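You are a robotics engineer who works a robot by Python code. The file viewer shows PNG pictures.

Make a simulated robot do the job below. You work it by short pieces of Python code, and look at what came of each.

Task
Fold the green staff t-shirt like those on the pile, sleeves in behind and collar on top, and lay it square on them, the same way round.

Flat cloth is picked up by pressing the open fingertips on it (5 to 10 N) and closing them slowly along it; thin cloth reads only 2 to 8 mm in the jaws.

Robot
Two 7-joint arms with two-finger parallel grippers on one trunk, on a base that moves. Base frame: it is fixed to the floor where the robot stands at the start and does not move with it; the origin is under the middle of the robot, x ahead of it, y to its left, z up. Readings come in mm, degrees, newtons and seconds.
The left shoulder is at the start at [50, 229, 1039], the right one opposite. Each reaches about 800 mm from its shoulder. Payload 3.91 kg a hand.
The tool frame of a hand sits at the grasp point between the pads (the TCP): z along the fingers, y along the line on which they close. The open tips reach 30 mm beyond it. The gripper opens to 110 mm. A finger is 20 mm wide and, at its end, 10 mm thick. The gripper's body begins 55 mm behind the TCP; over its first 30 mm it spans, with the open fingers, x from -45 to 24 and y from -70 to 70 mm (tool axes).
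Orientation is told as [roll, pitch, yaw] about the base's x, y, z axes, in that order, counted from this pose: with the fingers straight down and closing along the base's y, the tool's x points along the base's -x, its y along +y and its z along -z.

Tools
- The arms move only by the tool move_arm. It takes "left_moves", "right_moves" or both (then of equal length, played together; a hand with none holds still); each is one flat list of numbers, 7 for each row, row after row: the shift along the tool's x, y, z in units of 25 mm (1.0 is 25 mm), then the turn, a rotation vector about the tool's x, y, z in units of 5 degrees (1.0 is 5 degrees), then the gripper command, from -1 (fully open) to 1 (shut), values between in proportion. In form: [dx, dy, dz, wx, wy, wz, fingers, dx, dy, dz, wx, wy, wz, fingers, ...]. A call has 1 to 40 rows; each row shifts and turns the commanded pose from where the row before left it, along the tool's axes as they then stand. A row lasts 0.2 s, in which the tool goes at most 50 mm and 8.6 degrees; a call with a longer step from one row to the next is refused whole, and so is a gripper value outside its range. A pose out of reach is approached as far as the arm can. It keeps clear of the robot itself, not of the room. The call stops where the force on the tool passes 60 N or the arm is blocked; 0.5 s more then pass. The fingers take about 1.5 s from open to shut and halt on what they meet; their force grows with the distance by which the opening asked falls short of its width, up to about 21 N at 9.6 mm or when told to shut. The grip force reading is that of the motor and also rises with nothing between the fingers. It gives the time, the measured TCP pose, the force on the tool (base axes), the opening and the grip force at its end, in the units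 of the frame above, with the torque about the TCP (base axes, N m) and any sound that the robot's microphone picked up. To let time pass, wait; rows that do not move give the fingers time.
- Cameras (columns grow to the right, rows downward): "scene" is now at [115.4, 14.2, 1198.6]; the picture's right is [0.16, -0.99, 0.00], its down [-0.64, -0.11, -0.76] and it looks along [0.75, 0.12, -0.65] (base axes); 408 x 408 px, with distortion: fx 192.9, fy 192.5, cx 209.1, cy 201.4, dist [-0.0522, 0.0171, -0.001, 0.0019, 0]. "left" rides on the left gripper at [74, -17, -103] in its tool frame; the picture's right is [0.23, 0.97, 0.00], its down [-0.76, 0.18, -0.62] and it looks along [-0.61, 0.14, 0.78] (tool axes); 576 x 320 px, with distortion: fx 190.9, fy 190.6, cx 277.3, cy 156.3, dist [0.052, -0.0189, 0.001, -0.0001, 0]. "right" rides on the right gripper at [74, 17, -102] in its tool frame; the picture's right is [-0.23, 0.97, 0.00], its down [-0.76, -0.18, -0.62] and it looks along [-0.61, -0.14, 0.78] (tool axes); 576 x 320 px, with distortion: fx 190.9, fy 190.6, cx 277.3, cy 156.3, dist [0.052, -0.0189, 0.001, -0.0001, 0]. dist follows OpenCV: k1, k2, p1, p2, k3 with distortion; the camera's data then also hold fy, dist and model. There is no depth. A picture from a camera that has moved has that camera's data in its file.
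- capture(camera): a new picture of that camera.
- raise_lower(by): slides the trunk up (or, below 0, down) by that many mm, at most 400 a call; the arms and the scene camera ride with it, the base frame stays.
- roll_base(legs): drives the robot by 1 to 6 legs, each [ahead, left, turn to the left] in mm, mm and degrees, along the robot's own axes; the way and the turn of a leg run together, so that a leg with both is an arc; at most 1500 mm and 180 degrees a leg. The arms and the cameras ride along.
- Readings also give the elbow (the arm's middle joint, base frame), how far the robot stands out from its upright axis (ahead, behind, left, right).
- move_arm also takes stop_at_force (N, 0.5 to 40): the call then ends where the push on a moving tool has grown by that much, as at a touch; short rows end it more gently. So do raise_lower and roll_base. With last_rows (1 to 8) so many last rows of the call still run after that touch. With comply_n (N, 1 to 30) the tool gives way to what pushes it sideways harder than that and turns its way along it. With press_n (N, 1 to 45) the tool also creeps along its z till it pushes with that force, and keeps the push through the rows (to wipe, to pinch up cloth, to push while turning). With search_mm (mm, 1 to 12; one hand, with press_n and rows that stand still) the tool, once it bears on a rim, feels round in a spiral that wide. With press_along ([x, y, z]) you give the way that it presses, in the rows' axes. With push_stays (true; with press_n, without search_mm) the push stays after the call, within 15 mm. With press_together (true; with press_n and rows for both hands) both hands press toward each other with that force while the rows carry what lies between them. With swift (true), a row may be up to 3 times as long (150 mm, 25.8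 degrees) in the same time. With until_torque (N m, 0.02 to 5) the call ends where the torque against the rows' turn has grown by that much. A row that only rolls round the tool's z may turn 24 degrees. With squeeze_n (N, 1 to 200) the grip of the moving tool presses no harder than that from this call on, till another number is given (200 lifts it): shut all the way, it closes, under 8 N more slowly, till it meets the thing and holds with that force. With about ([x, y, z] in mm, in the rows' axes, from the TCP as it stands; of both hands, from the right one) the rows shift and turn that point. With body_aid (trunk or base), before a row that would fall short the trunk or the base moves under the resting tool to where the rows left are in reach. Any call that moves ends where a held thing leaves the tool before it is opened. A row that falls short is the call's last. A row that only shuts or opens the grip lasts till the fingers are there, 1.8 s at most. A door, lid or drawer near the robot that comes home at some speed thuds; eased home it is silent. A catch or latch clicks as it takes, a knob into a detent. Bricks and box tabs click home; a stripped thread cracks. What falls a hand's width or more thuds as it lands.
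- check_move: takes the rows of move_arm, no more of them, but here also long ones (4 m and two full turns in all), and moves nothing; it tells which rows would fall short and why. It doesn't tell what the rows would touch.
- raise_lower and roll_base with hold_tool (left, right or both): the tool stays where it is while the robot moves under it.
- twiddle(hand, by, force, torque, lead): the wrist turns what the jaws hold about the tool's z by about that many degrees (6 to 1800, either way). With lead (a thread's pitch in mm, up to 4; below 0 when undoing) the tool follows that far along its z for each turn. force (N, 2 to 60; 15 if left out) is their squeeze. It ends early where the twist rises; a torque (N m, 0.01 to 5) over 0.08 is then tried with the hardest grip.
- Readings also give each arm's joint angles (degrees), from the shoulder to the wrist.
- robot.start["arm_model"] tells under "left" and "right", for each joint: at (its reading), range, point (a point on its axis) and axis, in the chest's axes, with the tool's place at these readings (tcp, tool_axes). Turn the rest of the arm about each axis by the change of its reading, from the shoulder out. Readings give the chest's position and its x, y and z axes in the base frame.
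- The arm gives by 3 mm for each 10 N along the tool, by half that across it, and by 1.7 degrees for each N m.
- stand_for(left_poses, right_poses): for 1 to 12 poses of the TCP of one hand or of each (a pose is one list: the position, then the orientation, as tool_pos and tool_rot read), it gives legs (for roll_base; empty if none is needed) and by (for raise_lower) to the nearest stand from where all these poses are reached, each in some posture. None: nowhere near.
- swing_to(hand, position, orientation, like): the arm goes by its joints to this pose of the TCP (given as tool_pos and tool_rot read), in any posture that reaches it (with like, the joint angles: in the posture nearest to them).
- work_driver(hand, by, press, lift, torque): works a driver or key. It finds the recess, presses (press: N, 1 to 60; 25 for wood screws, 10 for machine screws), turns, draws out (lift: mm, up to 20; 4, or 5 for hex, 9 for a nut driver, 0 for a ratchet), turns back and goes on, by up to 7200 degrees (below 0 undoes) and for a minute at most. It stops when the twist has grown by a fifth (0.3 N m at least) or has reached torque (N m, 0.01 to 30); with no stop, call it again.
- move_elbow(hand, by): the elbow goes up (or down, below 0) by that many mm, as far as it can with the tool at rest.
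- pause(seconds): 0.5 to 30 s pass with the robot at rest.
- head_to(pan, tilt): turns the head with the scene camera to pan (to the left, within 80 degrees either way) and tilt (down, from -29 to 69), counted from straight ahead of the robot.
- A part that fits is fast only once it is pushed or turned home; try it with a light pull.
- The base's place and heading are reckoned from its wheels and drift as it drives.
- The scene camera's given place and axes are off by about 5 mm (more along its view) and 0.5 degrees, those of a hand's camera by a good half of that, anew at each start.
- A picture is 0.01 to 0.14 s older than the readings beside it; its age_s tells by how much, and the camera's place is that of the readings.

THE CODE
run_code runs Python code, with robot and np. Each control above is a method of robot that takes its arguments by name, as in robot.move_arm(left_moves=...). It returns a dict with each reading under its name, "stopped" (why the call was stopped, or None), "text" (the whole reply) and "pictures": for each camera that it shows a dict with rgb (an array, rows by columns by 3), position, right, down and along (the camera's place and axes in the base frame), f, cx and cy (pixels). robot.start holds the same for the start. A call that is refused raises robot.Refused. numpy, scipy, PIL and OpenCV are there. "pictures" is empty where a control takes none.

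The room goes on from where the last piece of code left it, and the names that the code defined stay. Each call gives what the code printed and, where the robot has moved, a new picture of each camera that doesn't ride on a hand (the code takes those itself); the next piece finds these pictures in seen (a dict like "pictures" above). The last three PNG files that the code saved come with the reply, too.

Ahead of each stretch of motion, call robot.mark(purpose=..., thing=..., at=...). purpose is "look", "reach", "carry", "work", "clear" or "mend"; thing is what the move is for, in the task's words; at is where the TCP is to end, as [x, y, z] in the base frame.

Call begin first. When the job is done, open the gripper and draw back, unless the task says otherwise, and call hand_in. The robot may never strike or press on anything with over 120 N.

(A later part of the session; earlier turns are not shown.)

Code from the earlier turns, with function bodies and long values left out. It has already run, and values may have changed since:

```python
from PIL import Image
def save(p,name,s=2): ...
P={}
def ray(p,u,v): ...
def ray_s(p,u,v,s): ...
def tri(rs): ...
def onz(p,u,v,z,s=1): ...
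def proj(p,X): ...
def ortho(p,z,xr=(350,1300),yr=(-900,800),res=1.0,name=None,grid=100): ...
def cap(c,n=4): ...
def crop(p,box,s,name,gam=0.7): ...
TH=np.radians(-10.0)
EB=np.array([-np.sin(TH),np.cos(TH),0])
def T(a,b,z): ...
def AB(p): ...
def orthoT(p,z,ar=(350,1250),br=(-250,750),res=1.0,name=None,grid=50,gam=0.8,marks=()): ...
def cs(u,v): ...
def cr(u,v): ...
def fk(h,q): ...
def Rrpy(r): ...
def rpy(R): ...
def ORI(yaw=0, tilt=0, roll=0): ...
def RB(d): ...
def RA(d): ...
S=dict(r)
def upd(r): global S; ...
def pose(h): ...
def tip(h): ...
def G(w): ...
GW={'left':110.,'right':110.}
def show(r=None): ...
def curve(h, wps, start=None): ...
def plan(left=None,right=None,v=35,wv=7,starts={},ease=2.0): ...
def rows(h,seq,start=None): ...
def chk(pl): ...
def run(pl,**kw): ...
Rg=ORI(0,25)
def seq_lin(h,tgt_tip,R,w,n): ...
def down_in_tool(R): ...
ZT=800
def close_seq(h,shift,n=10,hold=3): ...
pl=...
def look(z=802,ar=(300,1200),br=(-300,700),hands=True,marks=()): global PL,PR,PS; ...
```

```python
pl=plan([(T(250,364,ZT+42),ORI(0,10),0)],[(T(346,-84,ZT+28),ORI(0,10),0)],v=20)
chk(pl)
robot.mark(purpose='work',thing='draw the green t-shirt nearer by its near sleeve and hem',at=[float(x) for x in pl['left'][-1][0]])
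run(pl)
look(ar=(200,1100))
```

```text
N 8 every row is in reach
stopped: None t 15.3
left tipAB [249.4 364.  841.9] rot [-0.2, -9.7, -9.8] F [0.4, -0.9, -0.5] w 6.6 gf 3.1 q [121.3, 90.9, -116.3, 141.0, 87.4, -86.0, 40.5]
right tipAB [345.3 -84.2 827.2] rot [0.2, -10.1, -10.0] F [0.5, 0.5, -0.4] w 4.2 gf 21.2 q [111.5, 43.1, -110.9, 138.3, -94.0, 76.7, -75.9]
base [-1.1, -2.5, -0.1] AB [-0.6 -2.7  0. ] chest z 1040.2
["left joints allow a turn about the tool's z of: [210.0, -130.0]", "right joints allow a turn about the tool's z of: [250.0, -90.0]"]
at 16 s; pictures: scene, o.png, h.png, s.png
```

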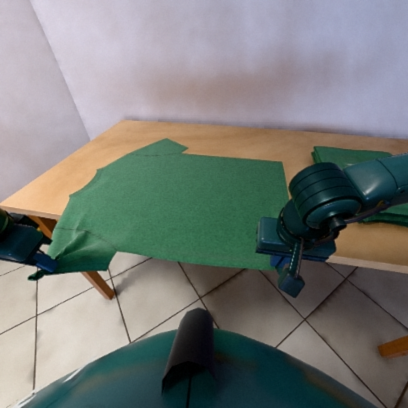

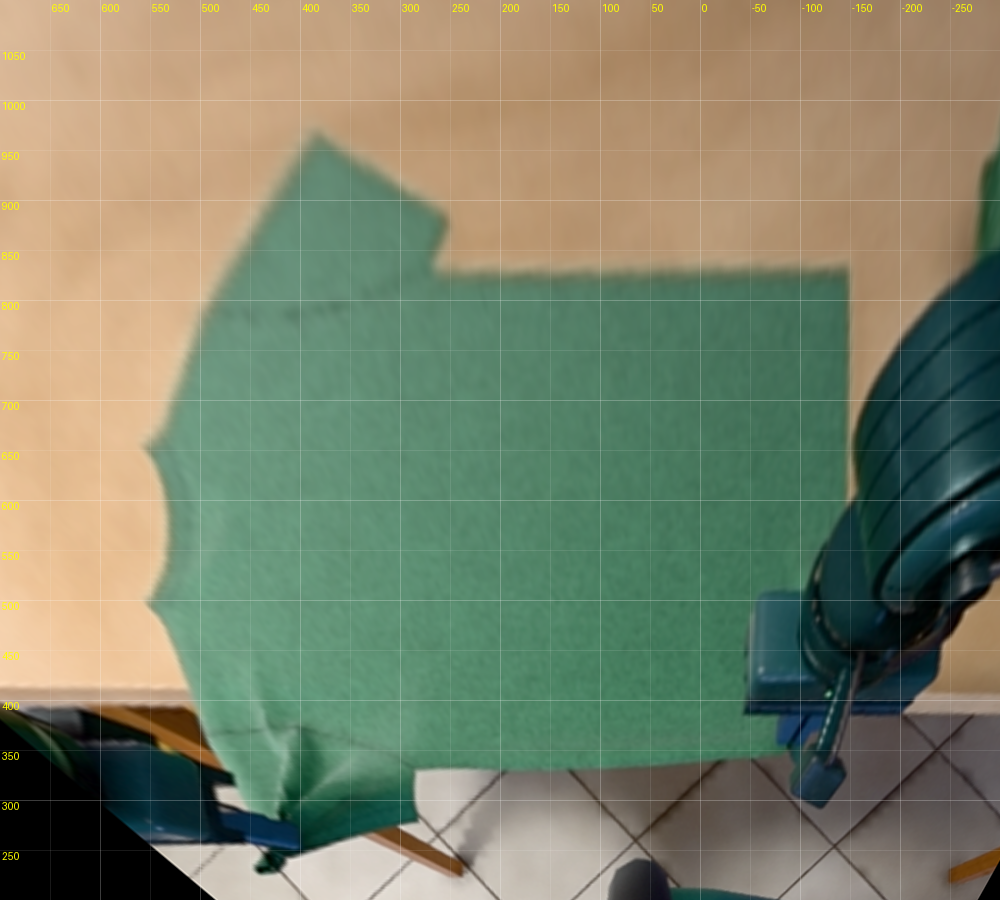

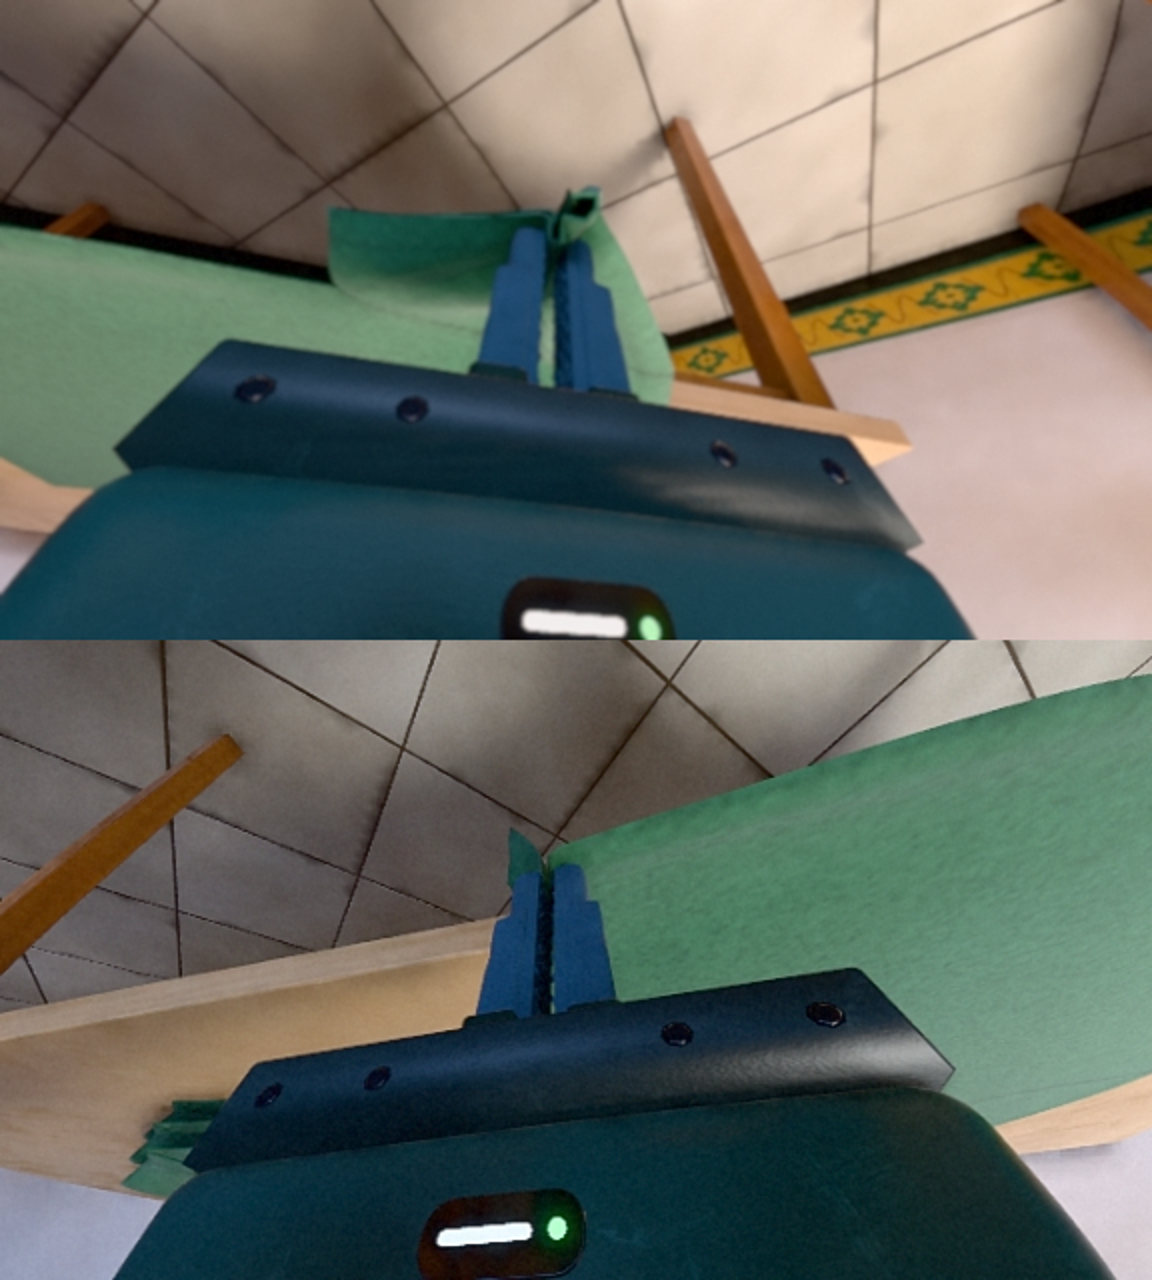

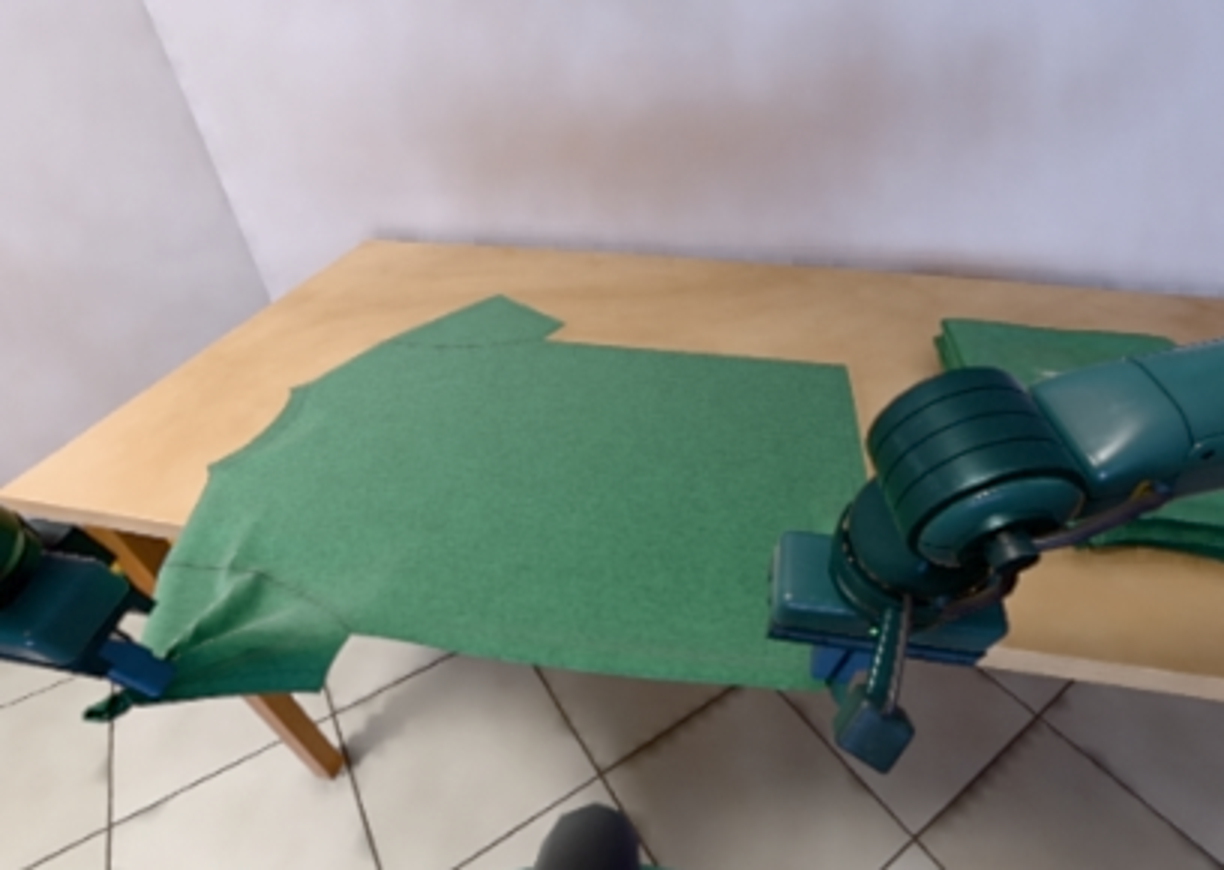

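```python
pl=plan([(T(295,364,ZT+120),ORI(0,3),0),(T(385,364,ZT+166),ORI(0,-7),0),(T(465,364,ZT+156),ORI(0,-15),0)],
        [(T(369,-84,ZT+63),ORI(0,3),0),(T(412,-84,ZT+83),ORI(0,-7),0),(T(450,-84,ZT+79),ORI(0,-15),0)],v=24)
r=chk(pl)
def leg_to(a,b,hd):
    x,y,h=S['robot x, y, heading']; d=T(a,b,0)[:2]-np.array([x,y]); h0=np.radians(h); phi=np.radians(hd+np.degrees(TH)-h)
    d=np.array([[np.cos(h0),np.sin(h0)],[-np.sin(h0),np.cos(h0)]])@d
    M=np.eye(2) if abs(phi)<1e-4 else np.array([[np.sin(phi),-(1-np.cos(phi))],[1-np.cos(phi),np.sin(phi)]])/phi
    u=np.linalg.solve(M,d); return [float(u[0]),float(u[1]),float(np.degrees(phi))]
print(leg_to(190,120,-8))
if 'every row' in r['text']:
    robot.mark(purpose='work',thing='fold the near side and sleeve of the green t-shirt in',at=[float(x) for x in pl['left'][-1][0]])
    run(pl); look(ar=(200,1100))
```

```text
N 14 every row is in reach
[193.44225927755403, 119.96249994678762, -17.9]
stopped: None t 19.2
left tipAB [465.2 362.5 956.4] rot [0.3, 15.1, -9.8] F [-0.2, 0.1, -0.4] w 6.6 gf 2.6 q [114.3, 32.6, -111.3, 61.8, 115.5, -107.7, 16.9]
right tipAB [450.1 -84.6 878.7] rot [-0.3, 14.9, -10.3] F [0.2, 0.1, -0.2] w 3.9 gf 20.9 q [107.7, 37.8, -105.1, 95.1, -63.1, 91.5, -115.3]
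base [-1.1, -2.5, -0.1] AB [-0.6 -2.7  0. ] chest z 1040.2
["left joints allow a turn about the tool's z of: [190.0, -160.0]", "right joints allow a turn about the tool's z of: [300.0, -60.0]"]
at 20 s; pictures: scene, o.png, h.png, s.png
```

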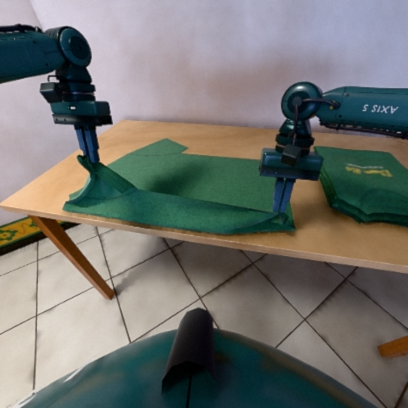

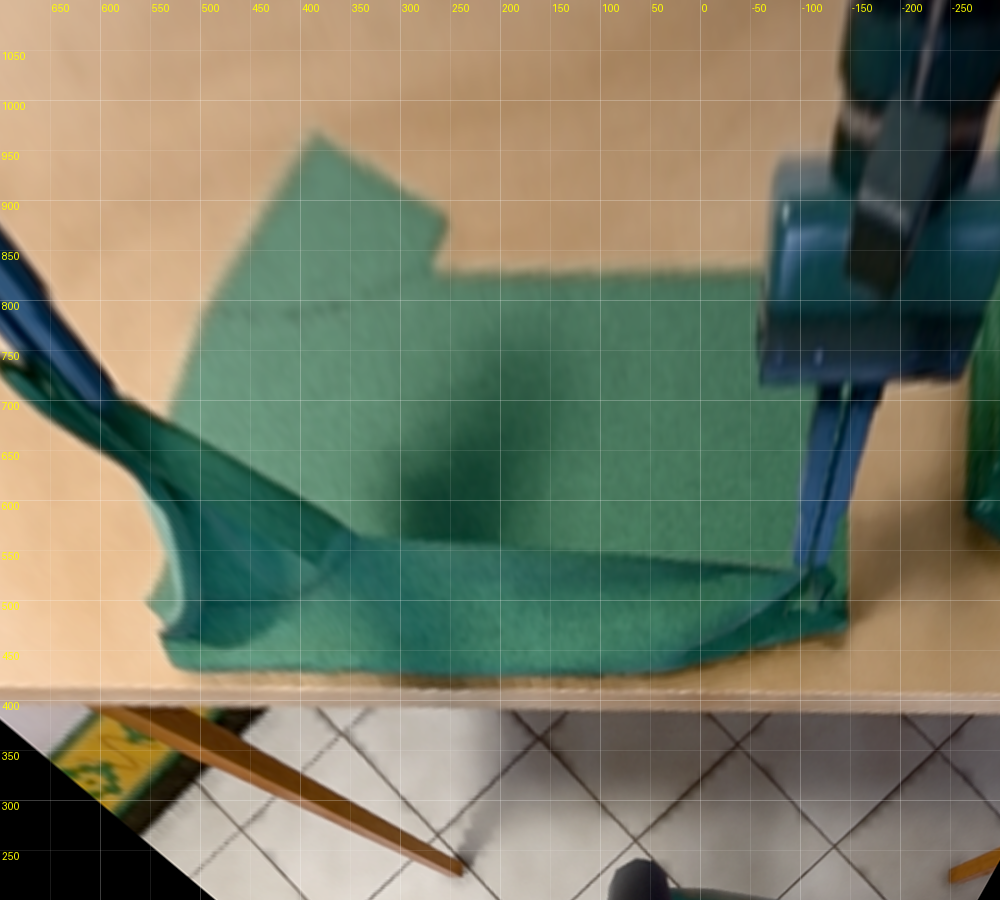

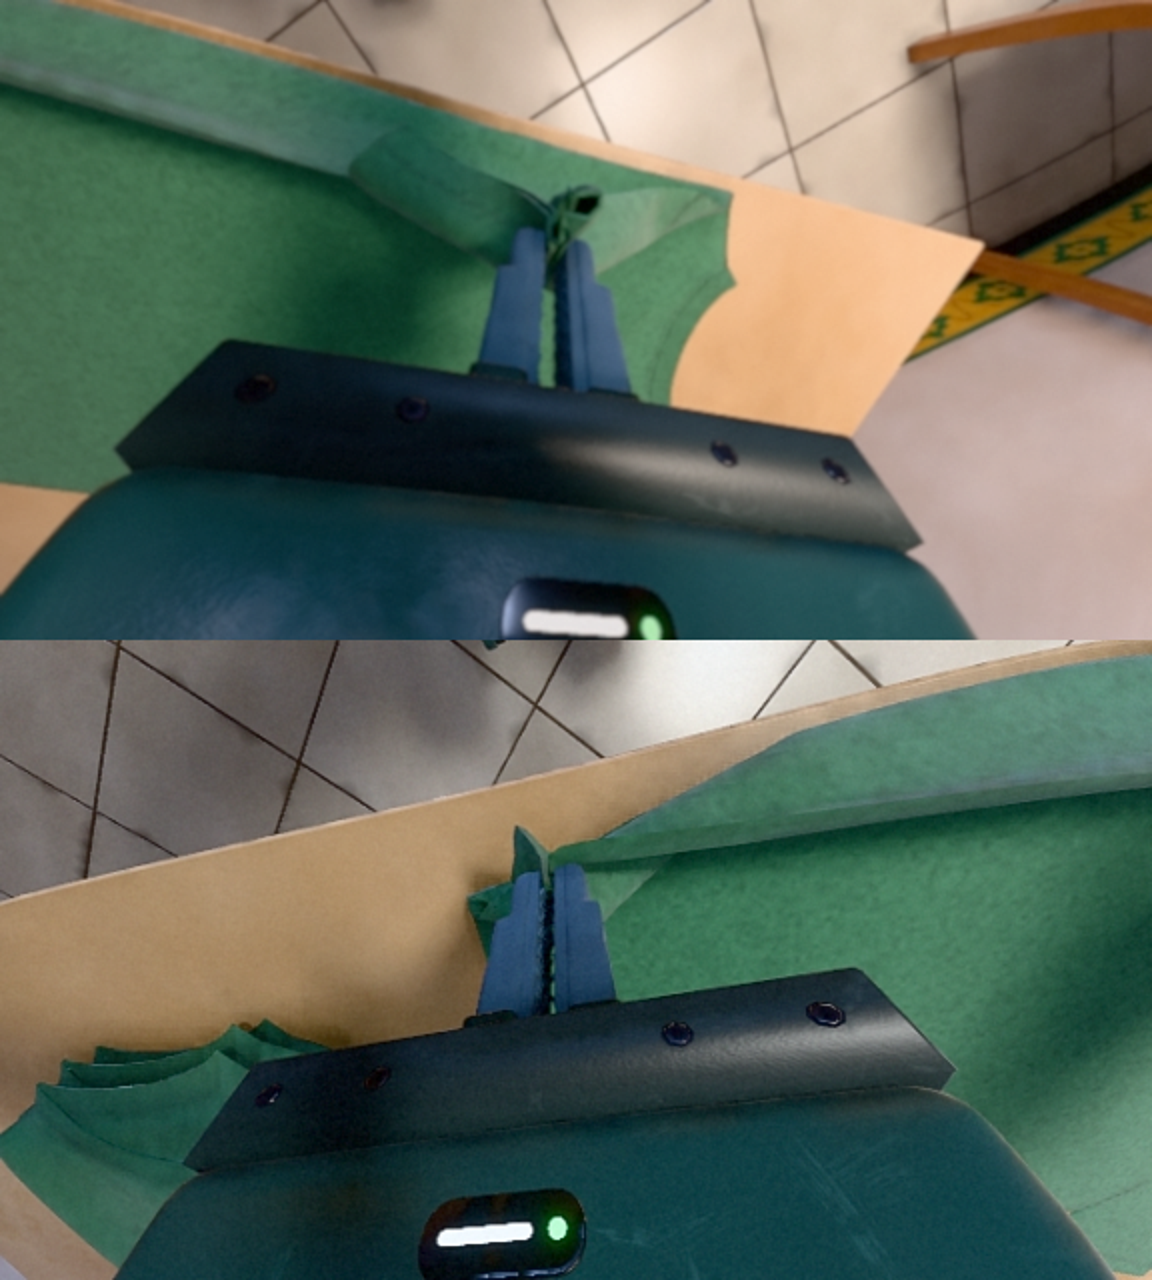

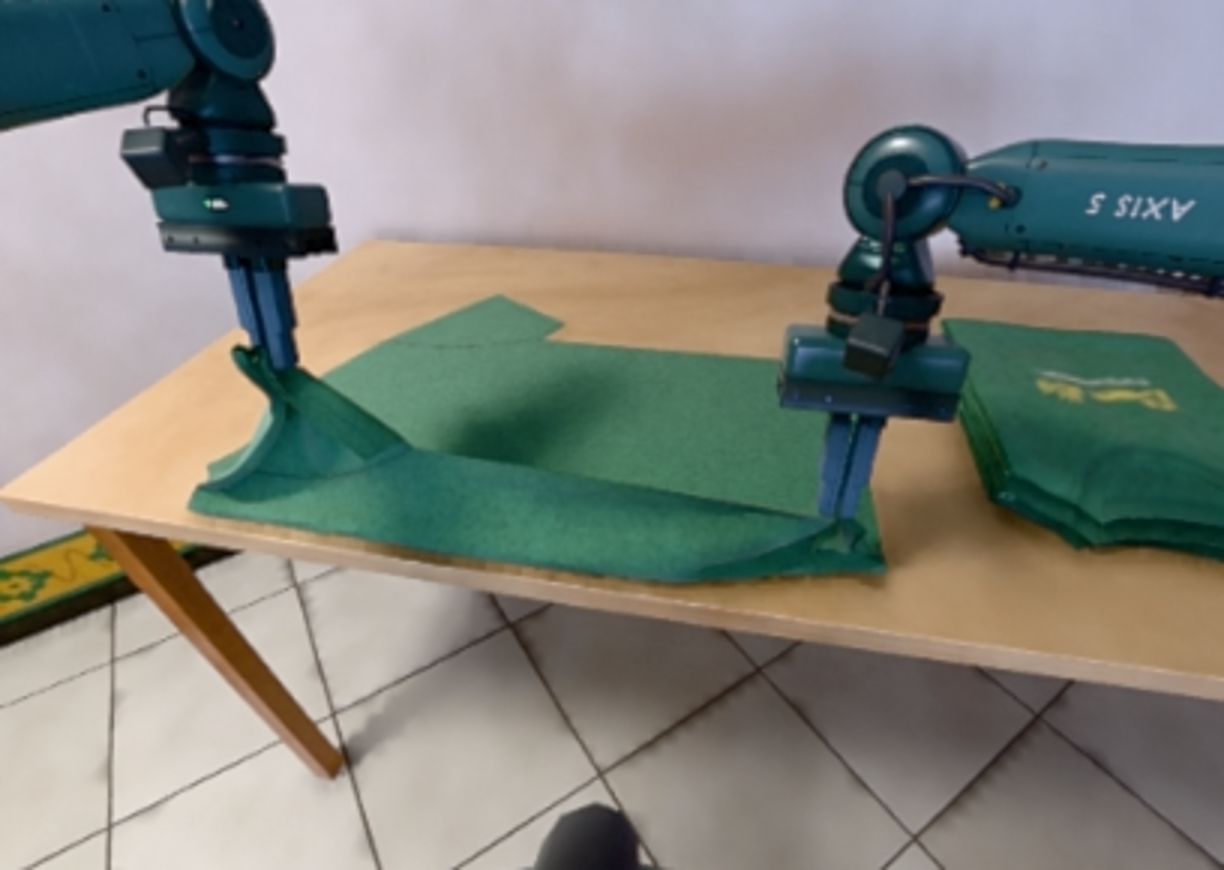

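```python
P['pile2']=PS; P['right2']=PR
robot.mark(purpose='work',thing='fold the near side and sleeve of the green t-shirt in',at=[float(x) for x in pose('left')[0]])
r=robot.roll_base(legs=[leg_to(190,120,-8)],hold_tool='both'); show(r); print(S['stands out'])
look(ar=(300,1100))
```

```text
stopped: None t 25.1
left tipAB [461.5 367.9 956.7] rot [0.3, 14.7, -9.5] F [-0.2, 0.2, -0.4] w 6.6 gf 2.4 q [136.8, 74.4, -110.6, 132.6, 129.5, -105.9, 69.0]
right tipAB [452.6 -79.1 878.8] rot [-0.1, 15.1, -9.7] F [0.4, 0.3, 0.2] w 3.9 gf 20.9 q [113.2, 48.2, -104.5, 127.7, -62.0, 88.9, -111.8]
base [208.0, 90.8, -17.2] AB [189.1 125.5   0. ] chest z 1039.2
[390.0, 300.0, 590.0, 510.0]
at 26 s; pictures: scene, o.png, h.png, s.png
```

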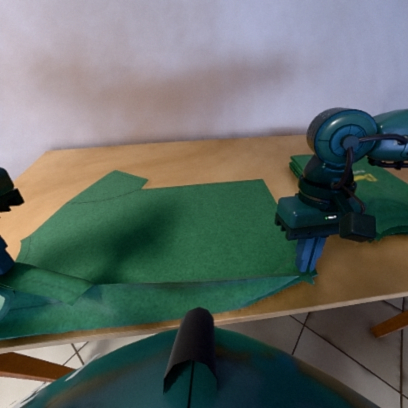

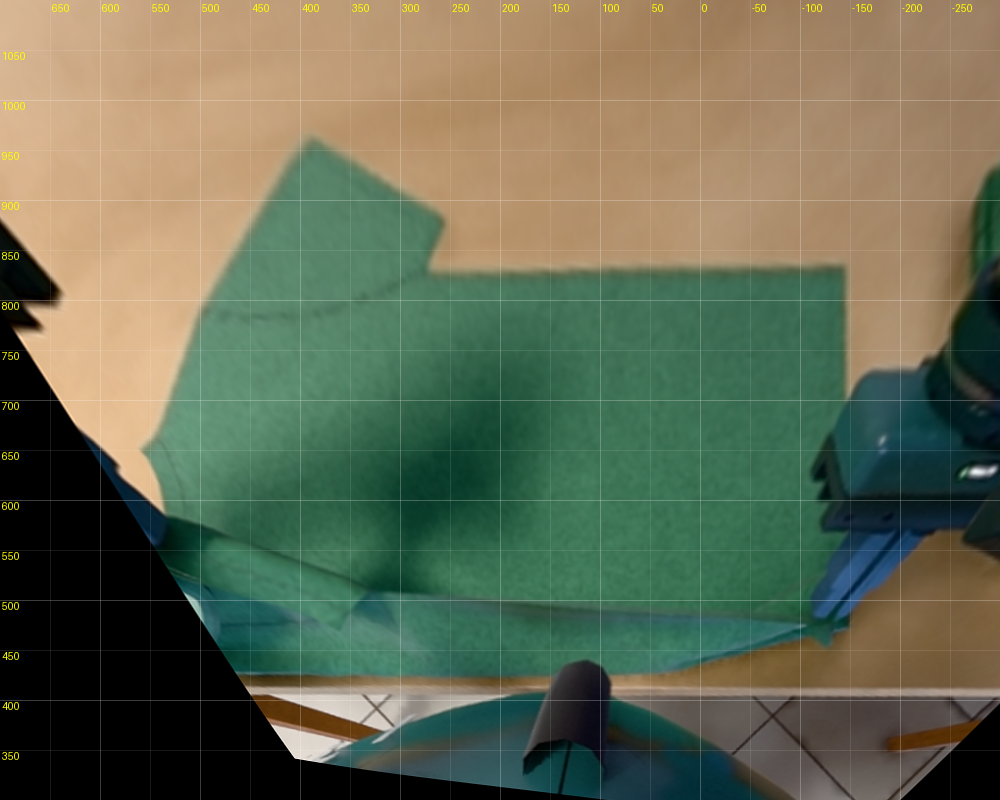

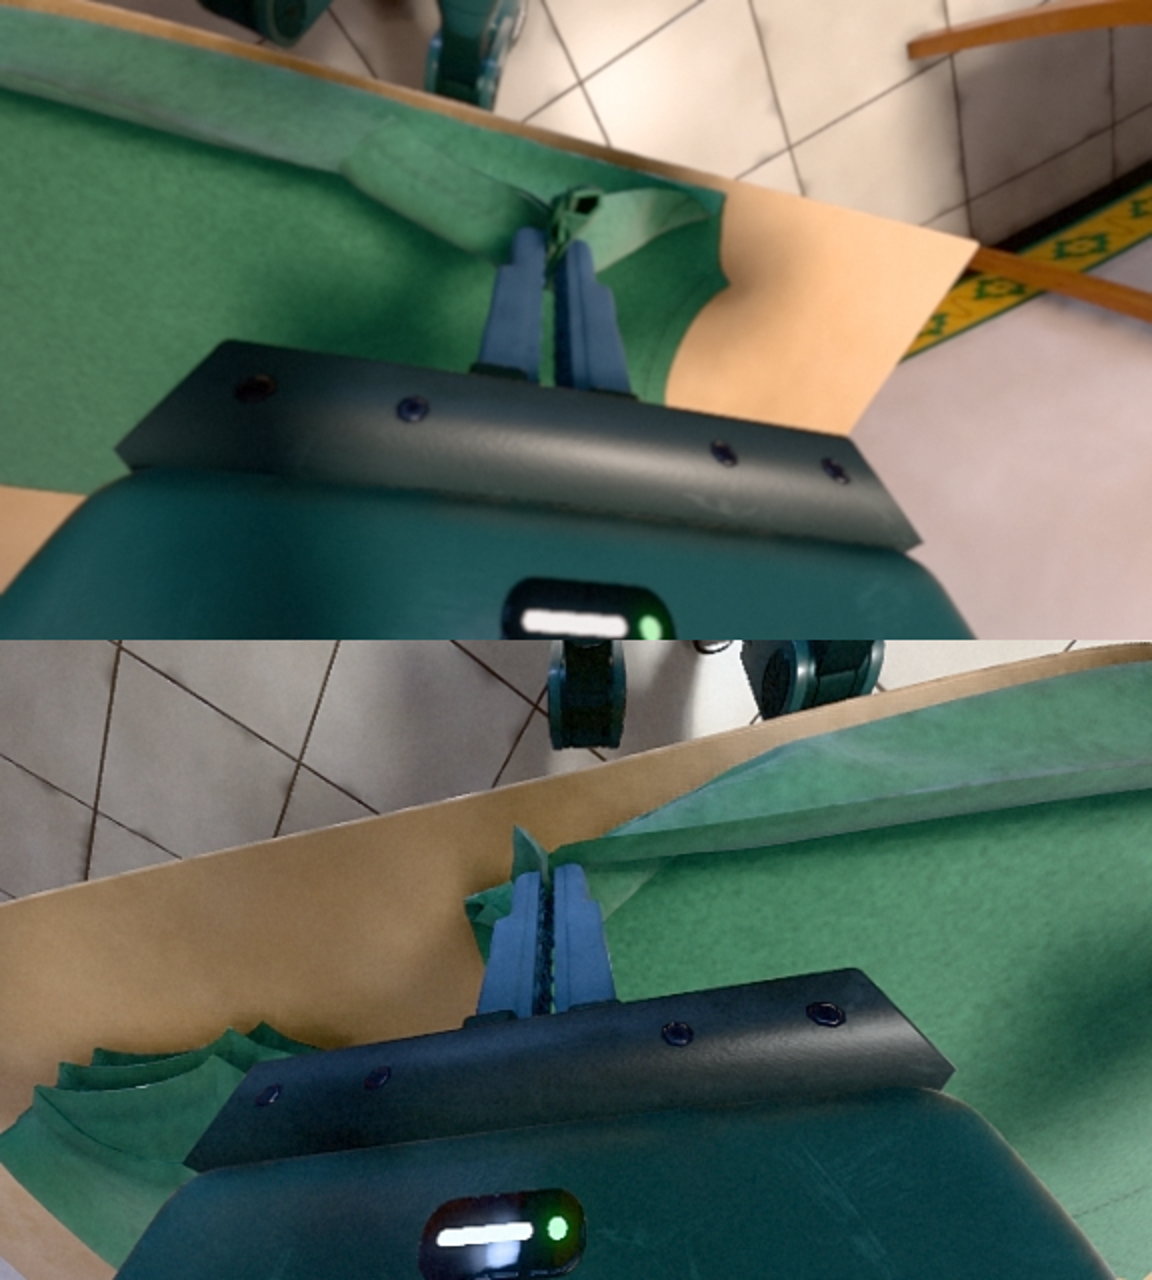

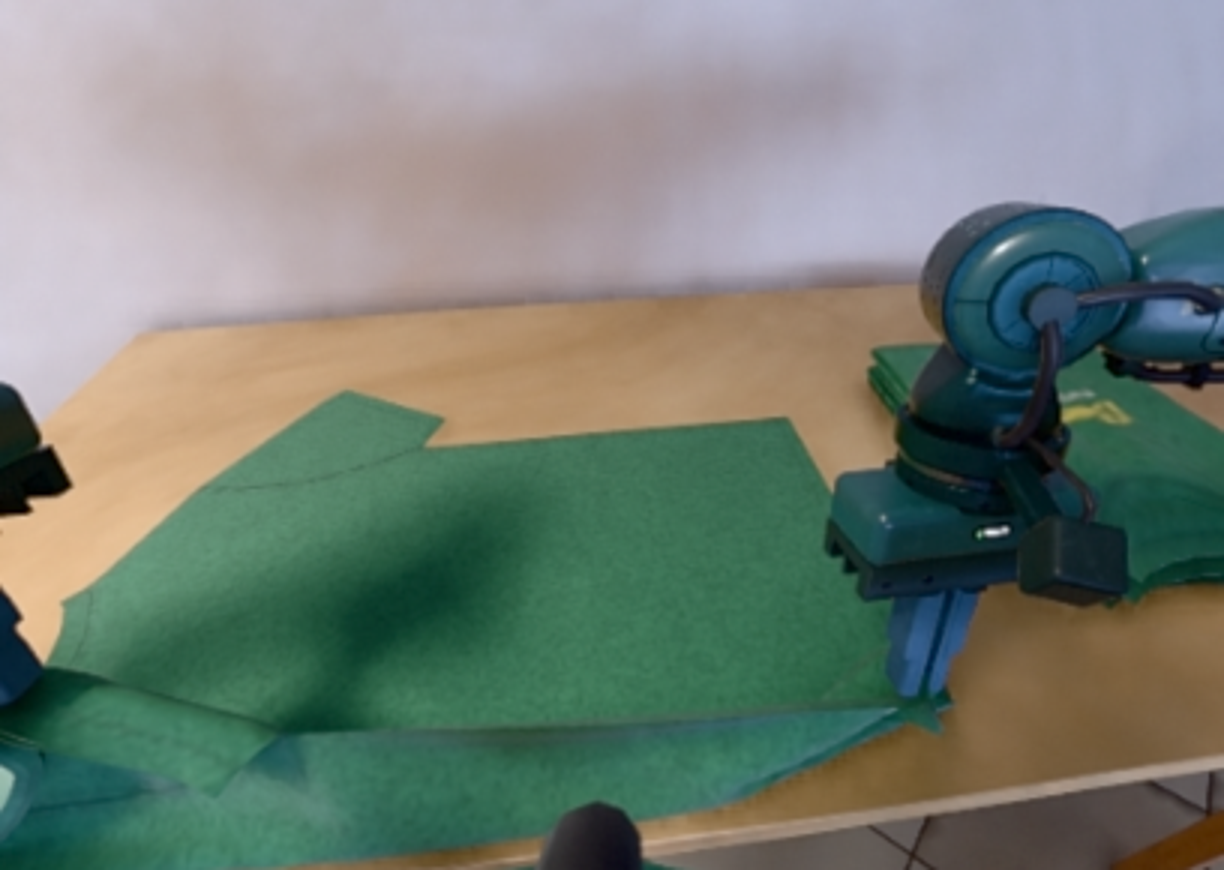

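```python
pl=plan([(T(545,367,ZT+112),ORI(0,-32),0),(T(608,367,ZT+34),ORI(0,-50),0)],
        [(T(490,-80,ZT+60),ORI(0,-32),0),(T(518,-80,ZT+24),ORI(0,-50),0)],v=24,wv=5)
r=chk(pl)
if 'every row' in r['text']:
    robot.mark(purpose='work',thing='fold the near side and sleeve of the green t-shirt in',at=[float(x) for x in pl['left'][-1][0]])
    run(pl); look(ar=(300,1100))
```

```text
N 11 every row is in reach
stopped: None t 28.6
left tipAB [607.4 367.4 833.5] rot [-0.5, 50.2, -10.4] F [-0.3, -0.4, 0.0] w 6.6 gf 3.4 q [100.2, 42.3, -120.3, 73.6, 132.3, -112.3, 34.4]
right tipAB [517.9 -79.5 824. ] rot [0.2, 50.0, -9.7] F [0.4, 0.3, 0.7] w 3.9 gf 21.3 q [94.7, 28.2, -110.8, 83.5, -47.9, 107.8, -133.9]
base [208.0, 90.9, -17.2] AB [189.1 125.6   0. ] chest z 1039.0
["left joints allow a turn about the tool's z of: [210.0, -140.0]", "right joints allow a turn about the tool's z of: [320.0, -40.0]"]
at 29 s; pictures: scene, o.png, h.png, s.png
```

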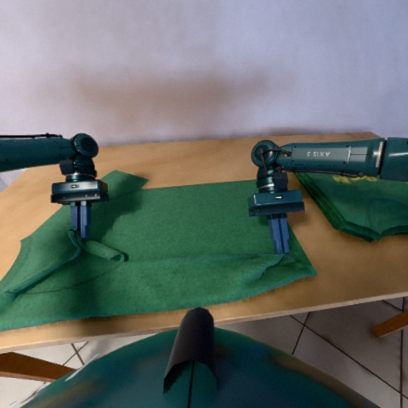

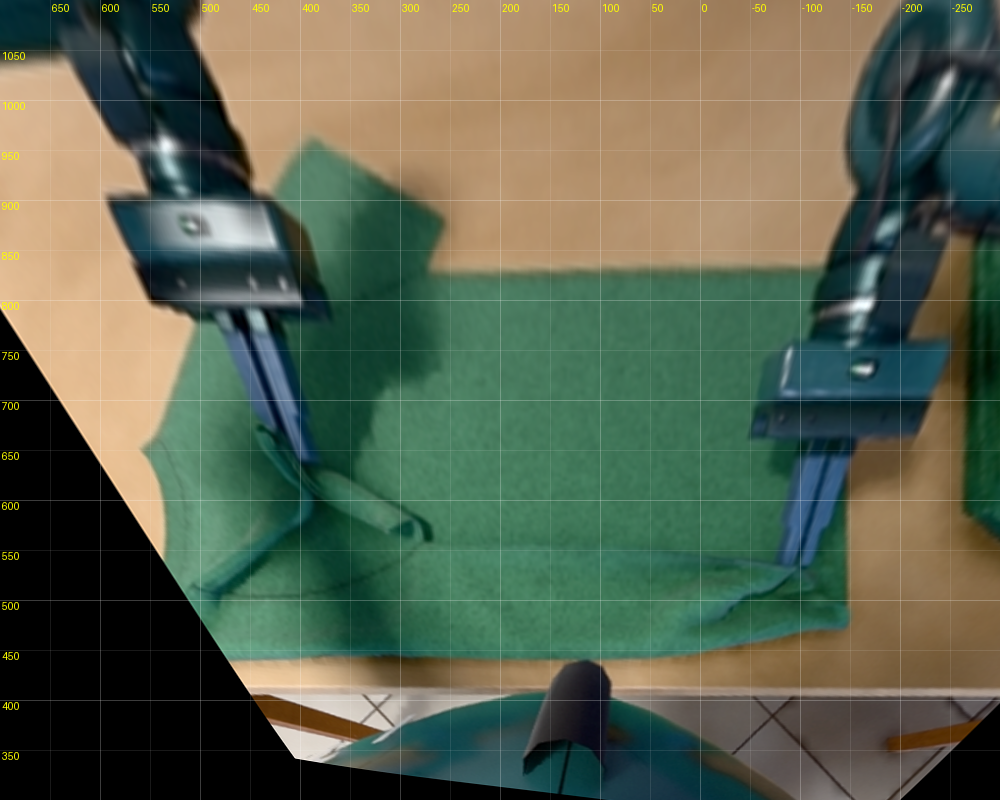

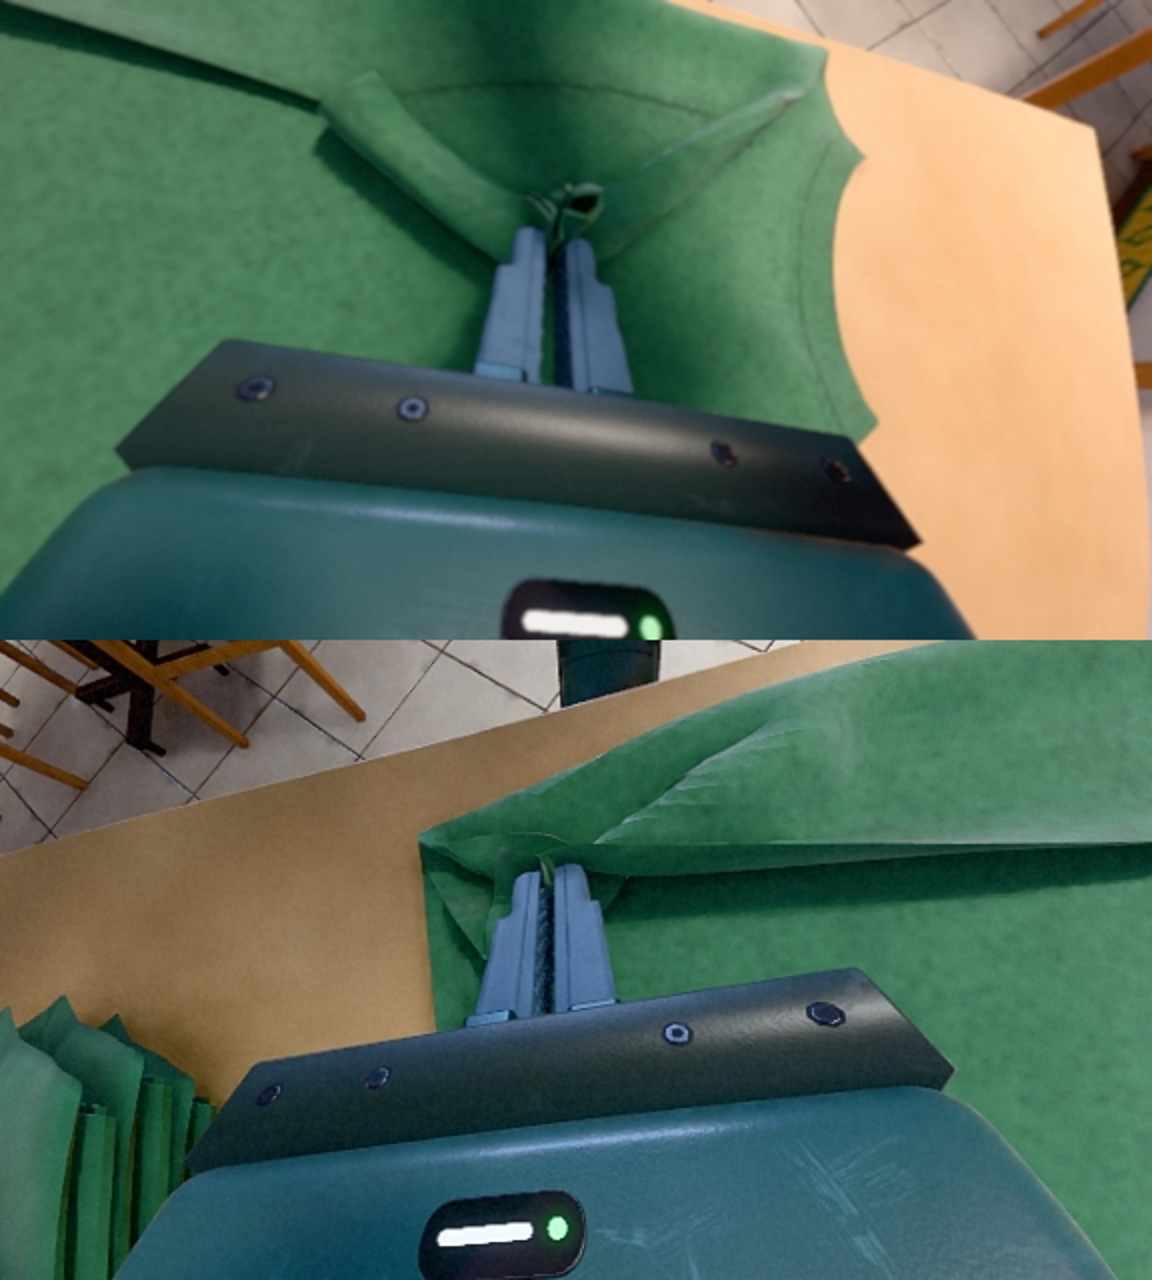

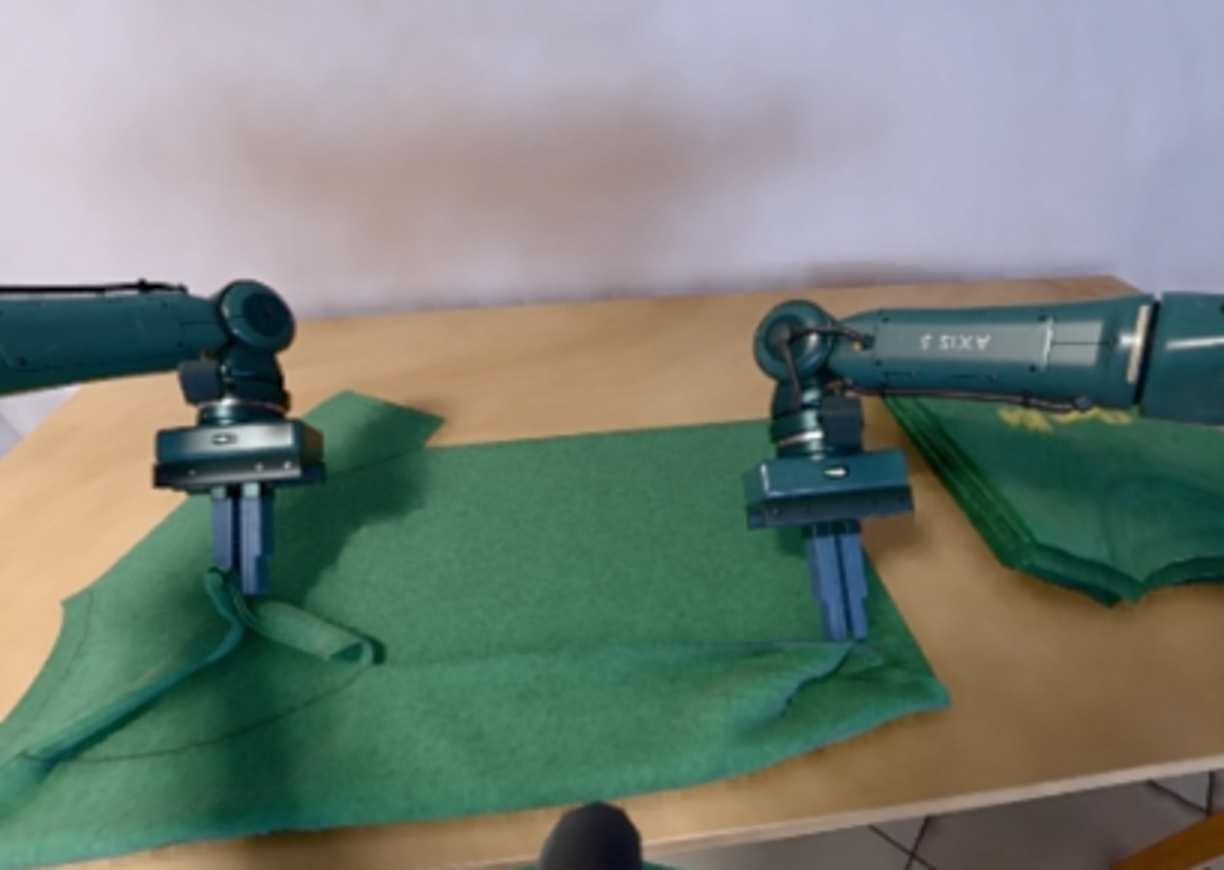

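```python
pl=plan([(T(612,367,ZT+28),ORI(0,-50),45),(T(660,369,ZT+75),ORI(0,-40),55)],
        [(T(514,-98,ZT+20),ORI(0,-50),45),(T(562,-100,ZT+70),ORI(0,-40),50)],v=24,wv=5)
r=chk(pl)
if 'every row' in r['text']:
    robot.mark(purpose='clear',thing='near side of the green t-shirt',at=[float(x) for x in pl['left'][-1][0]])
    run(pl); look(ar=(300,1100))
```

```text
N 9 every row is in reach
stopped: None t 31.0
left tipAB [660.3 368.9 876. ] rot [0.0, 40.1, -10.0] F [-0.3, 0.3, -0.4] w 53.4 gf 0.0 q [106.1, 38.8, -119.7, 65.7, 129.5, -113.2, 30.8]
right tipAB [ 562.  -100.1  870.5] rot [-0.4, 40.1, -10.3] F [0.1, 0.4, -0.1] w 48.9 gf 0.0 q [104.0, 28.5, -112.4, 80.0, -49.0, 108.3, -138.4]
base [208.0, 90.8, -17.2] AB [189.1 125.5   0. ] chest z 1038.9
["left joints allow a turn about the tool's z of: [200.0, -150.0]", "right joints allow a turn about the tool's z of: [320.0, -40.0]"]
at 31 s; pictures: scene, o.png, h.png, s.png
```

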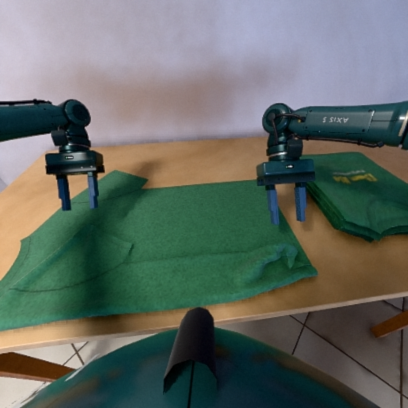

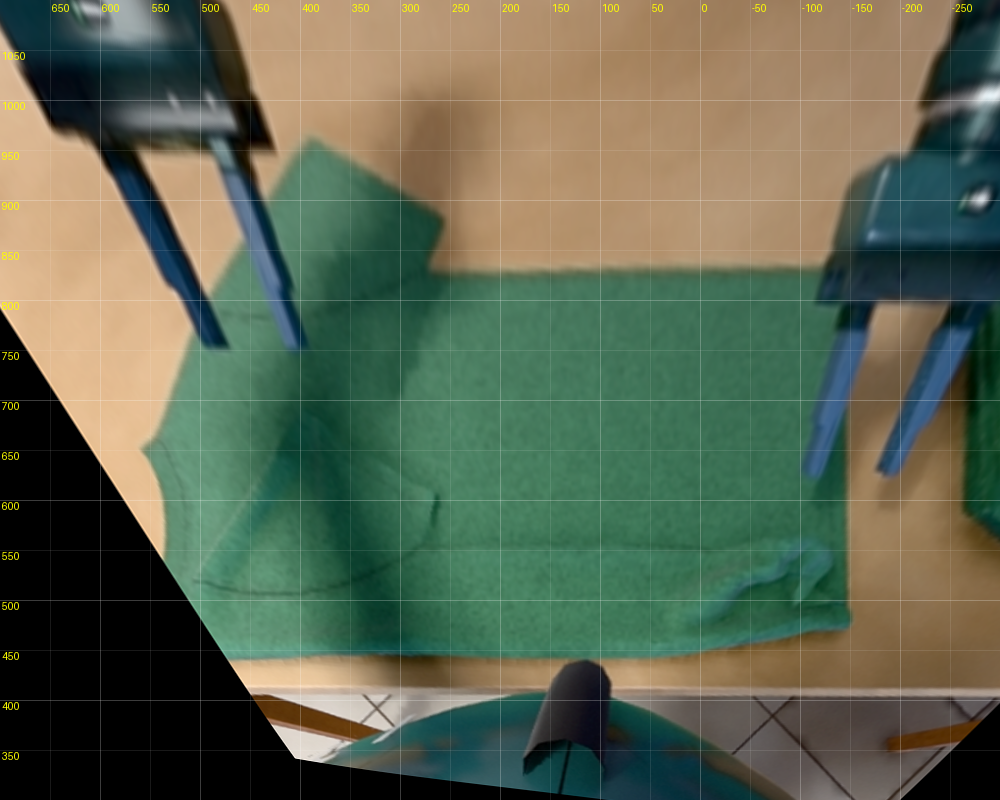

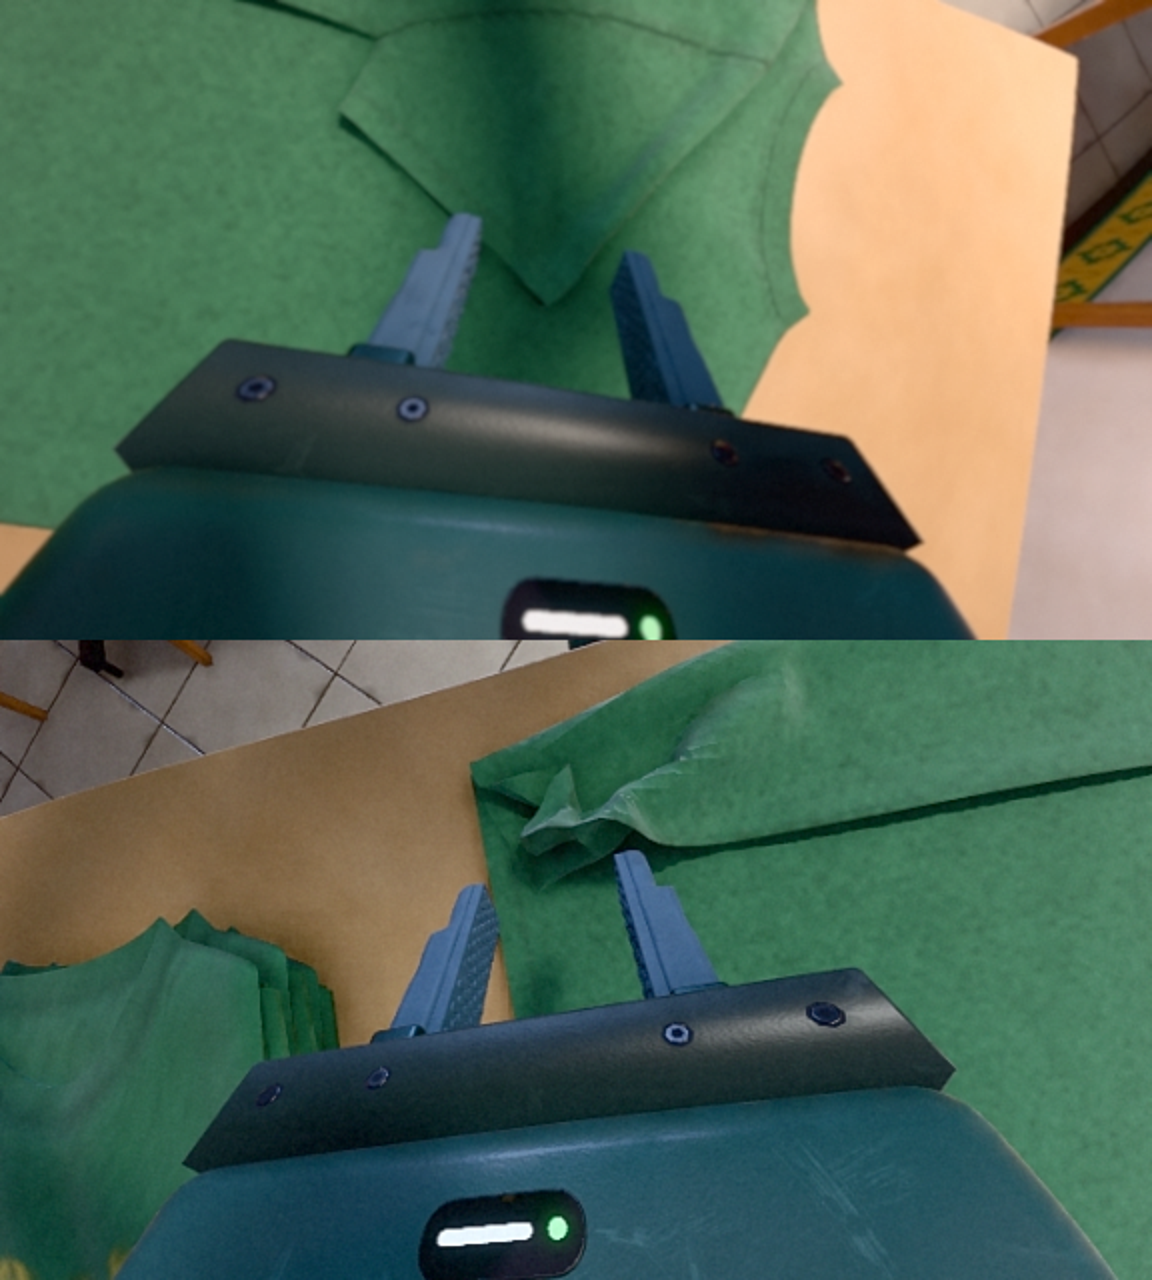

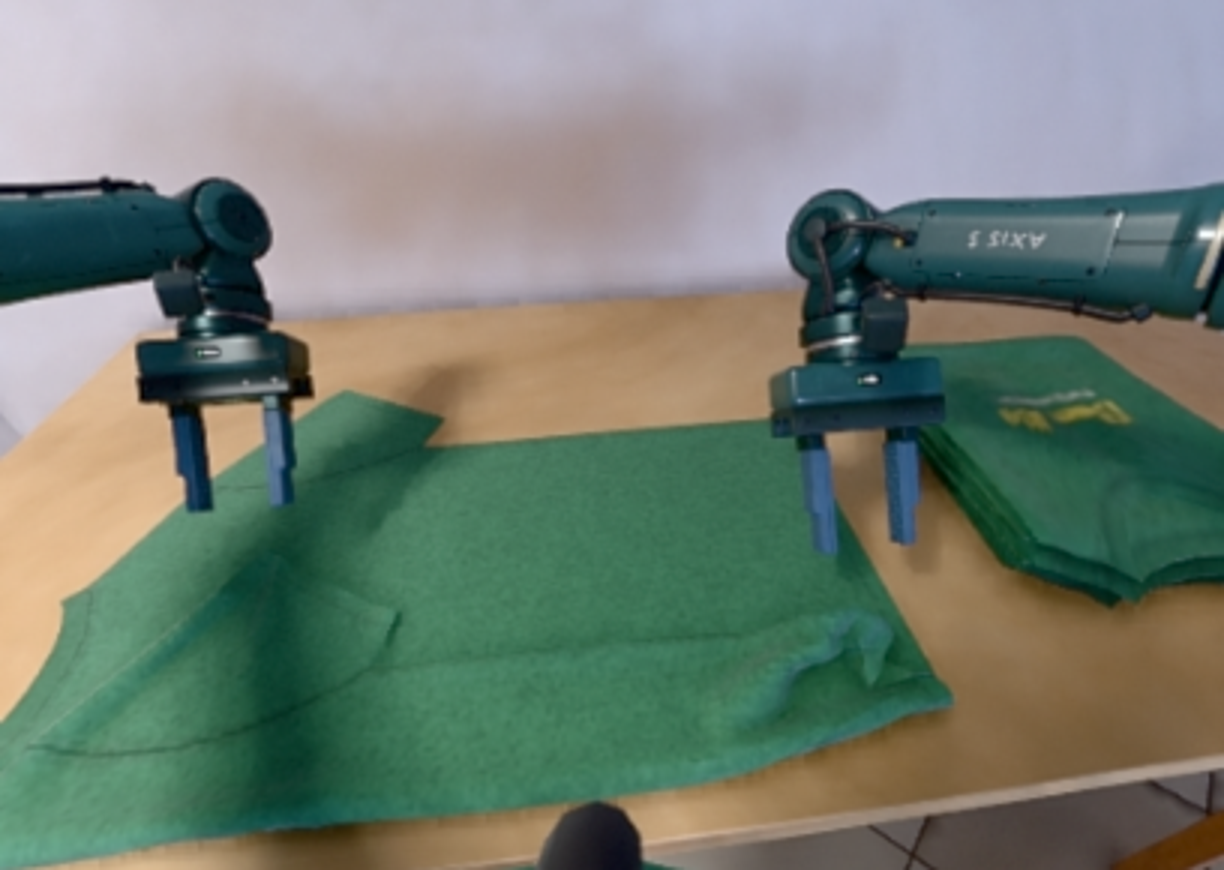

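```python
PR=cap('right',6); PS=cap('scene',6)
crop(PR,(220,10,420,140),6,'c1.png',0.7)
crop(PS,(225,225,335,305),10,'c2.png',0.7)
orthoT(PR,806,ar=(410,620),br=(-190,110),res=0.3,name='o.png',gam=0.7)
```

```text
at 31 s; pictures: c1.png, c2.png, o.png
```

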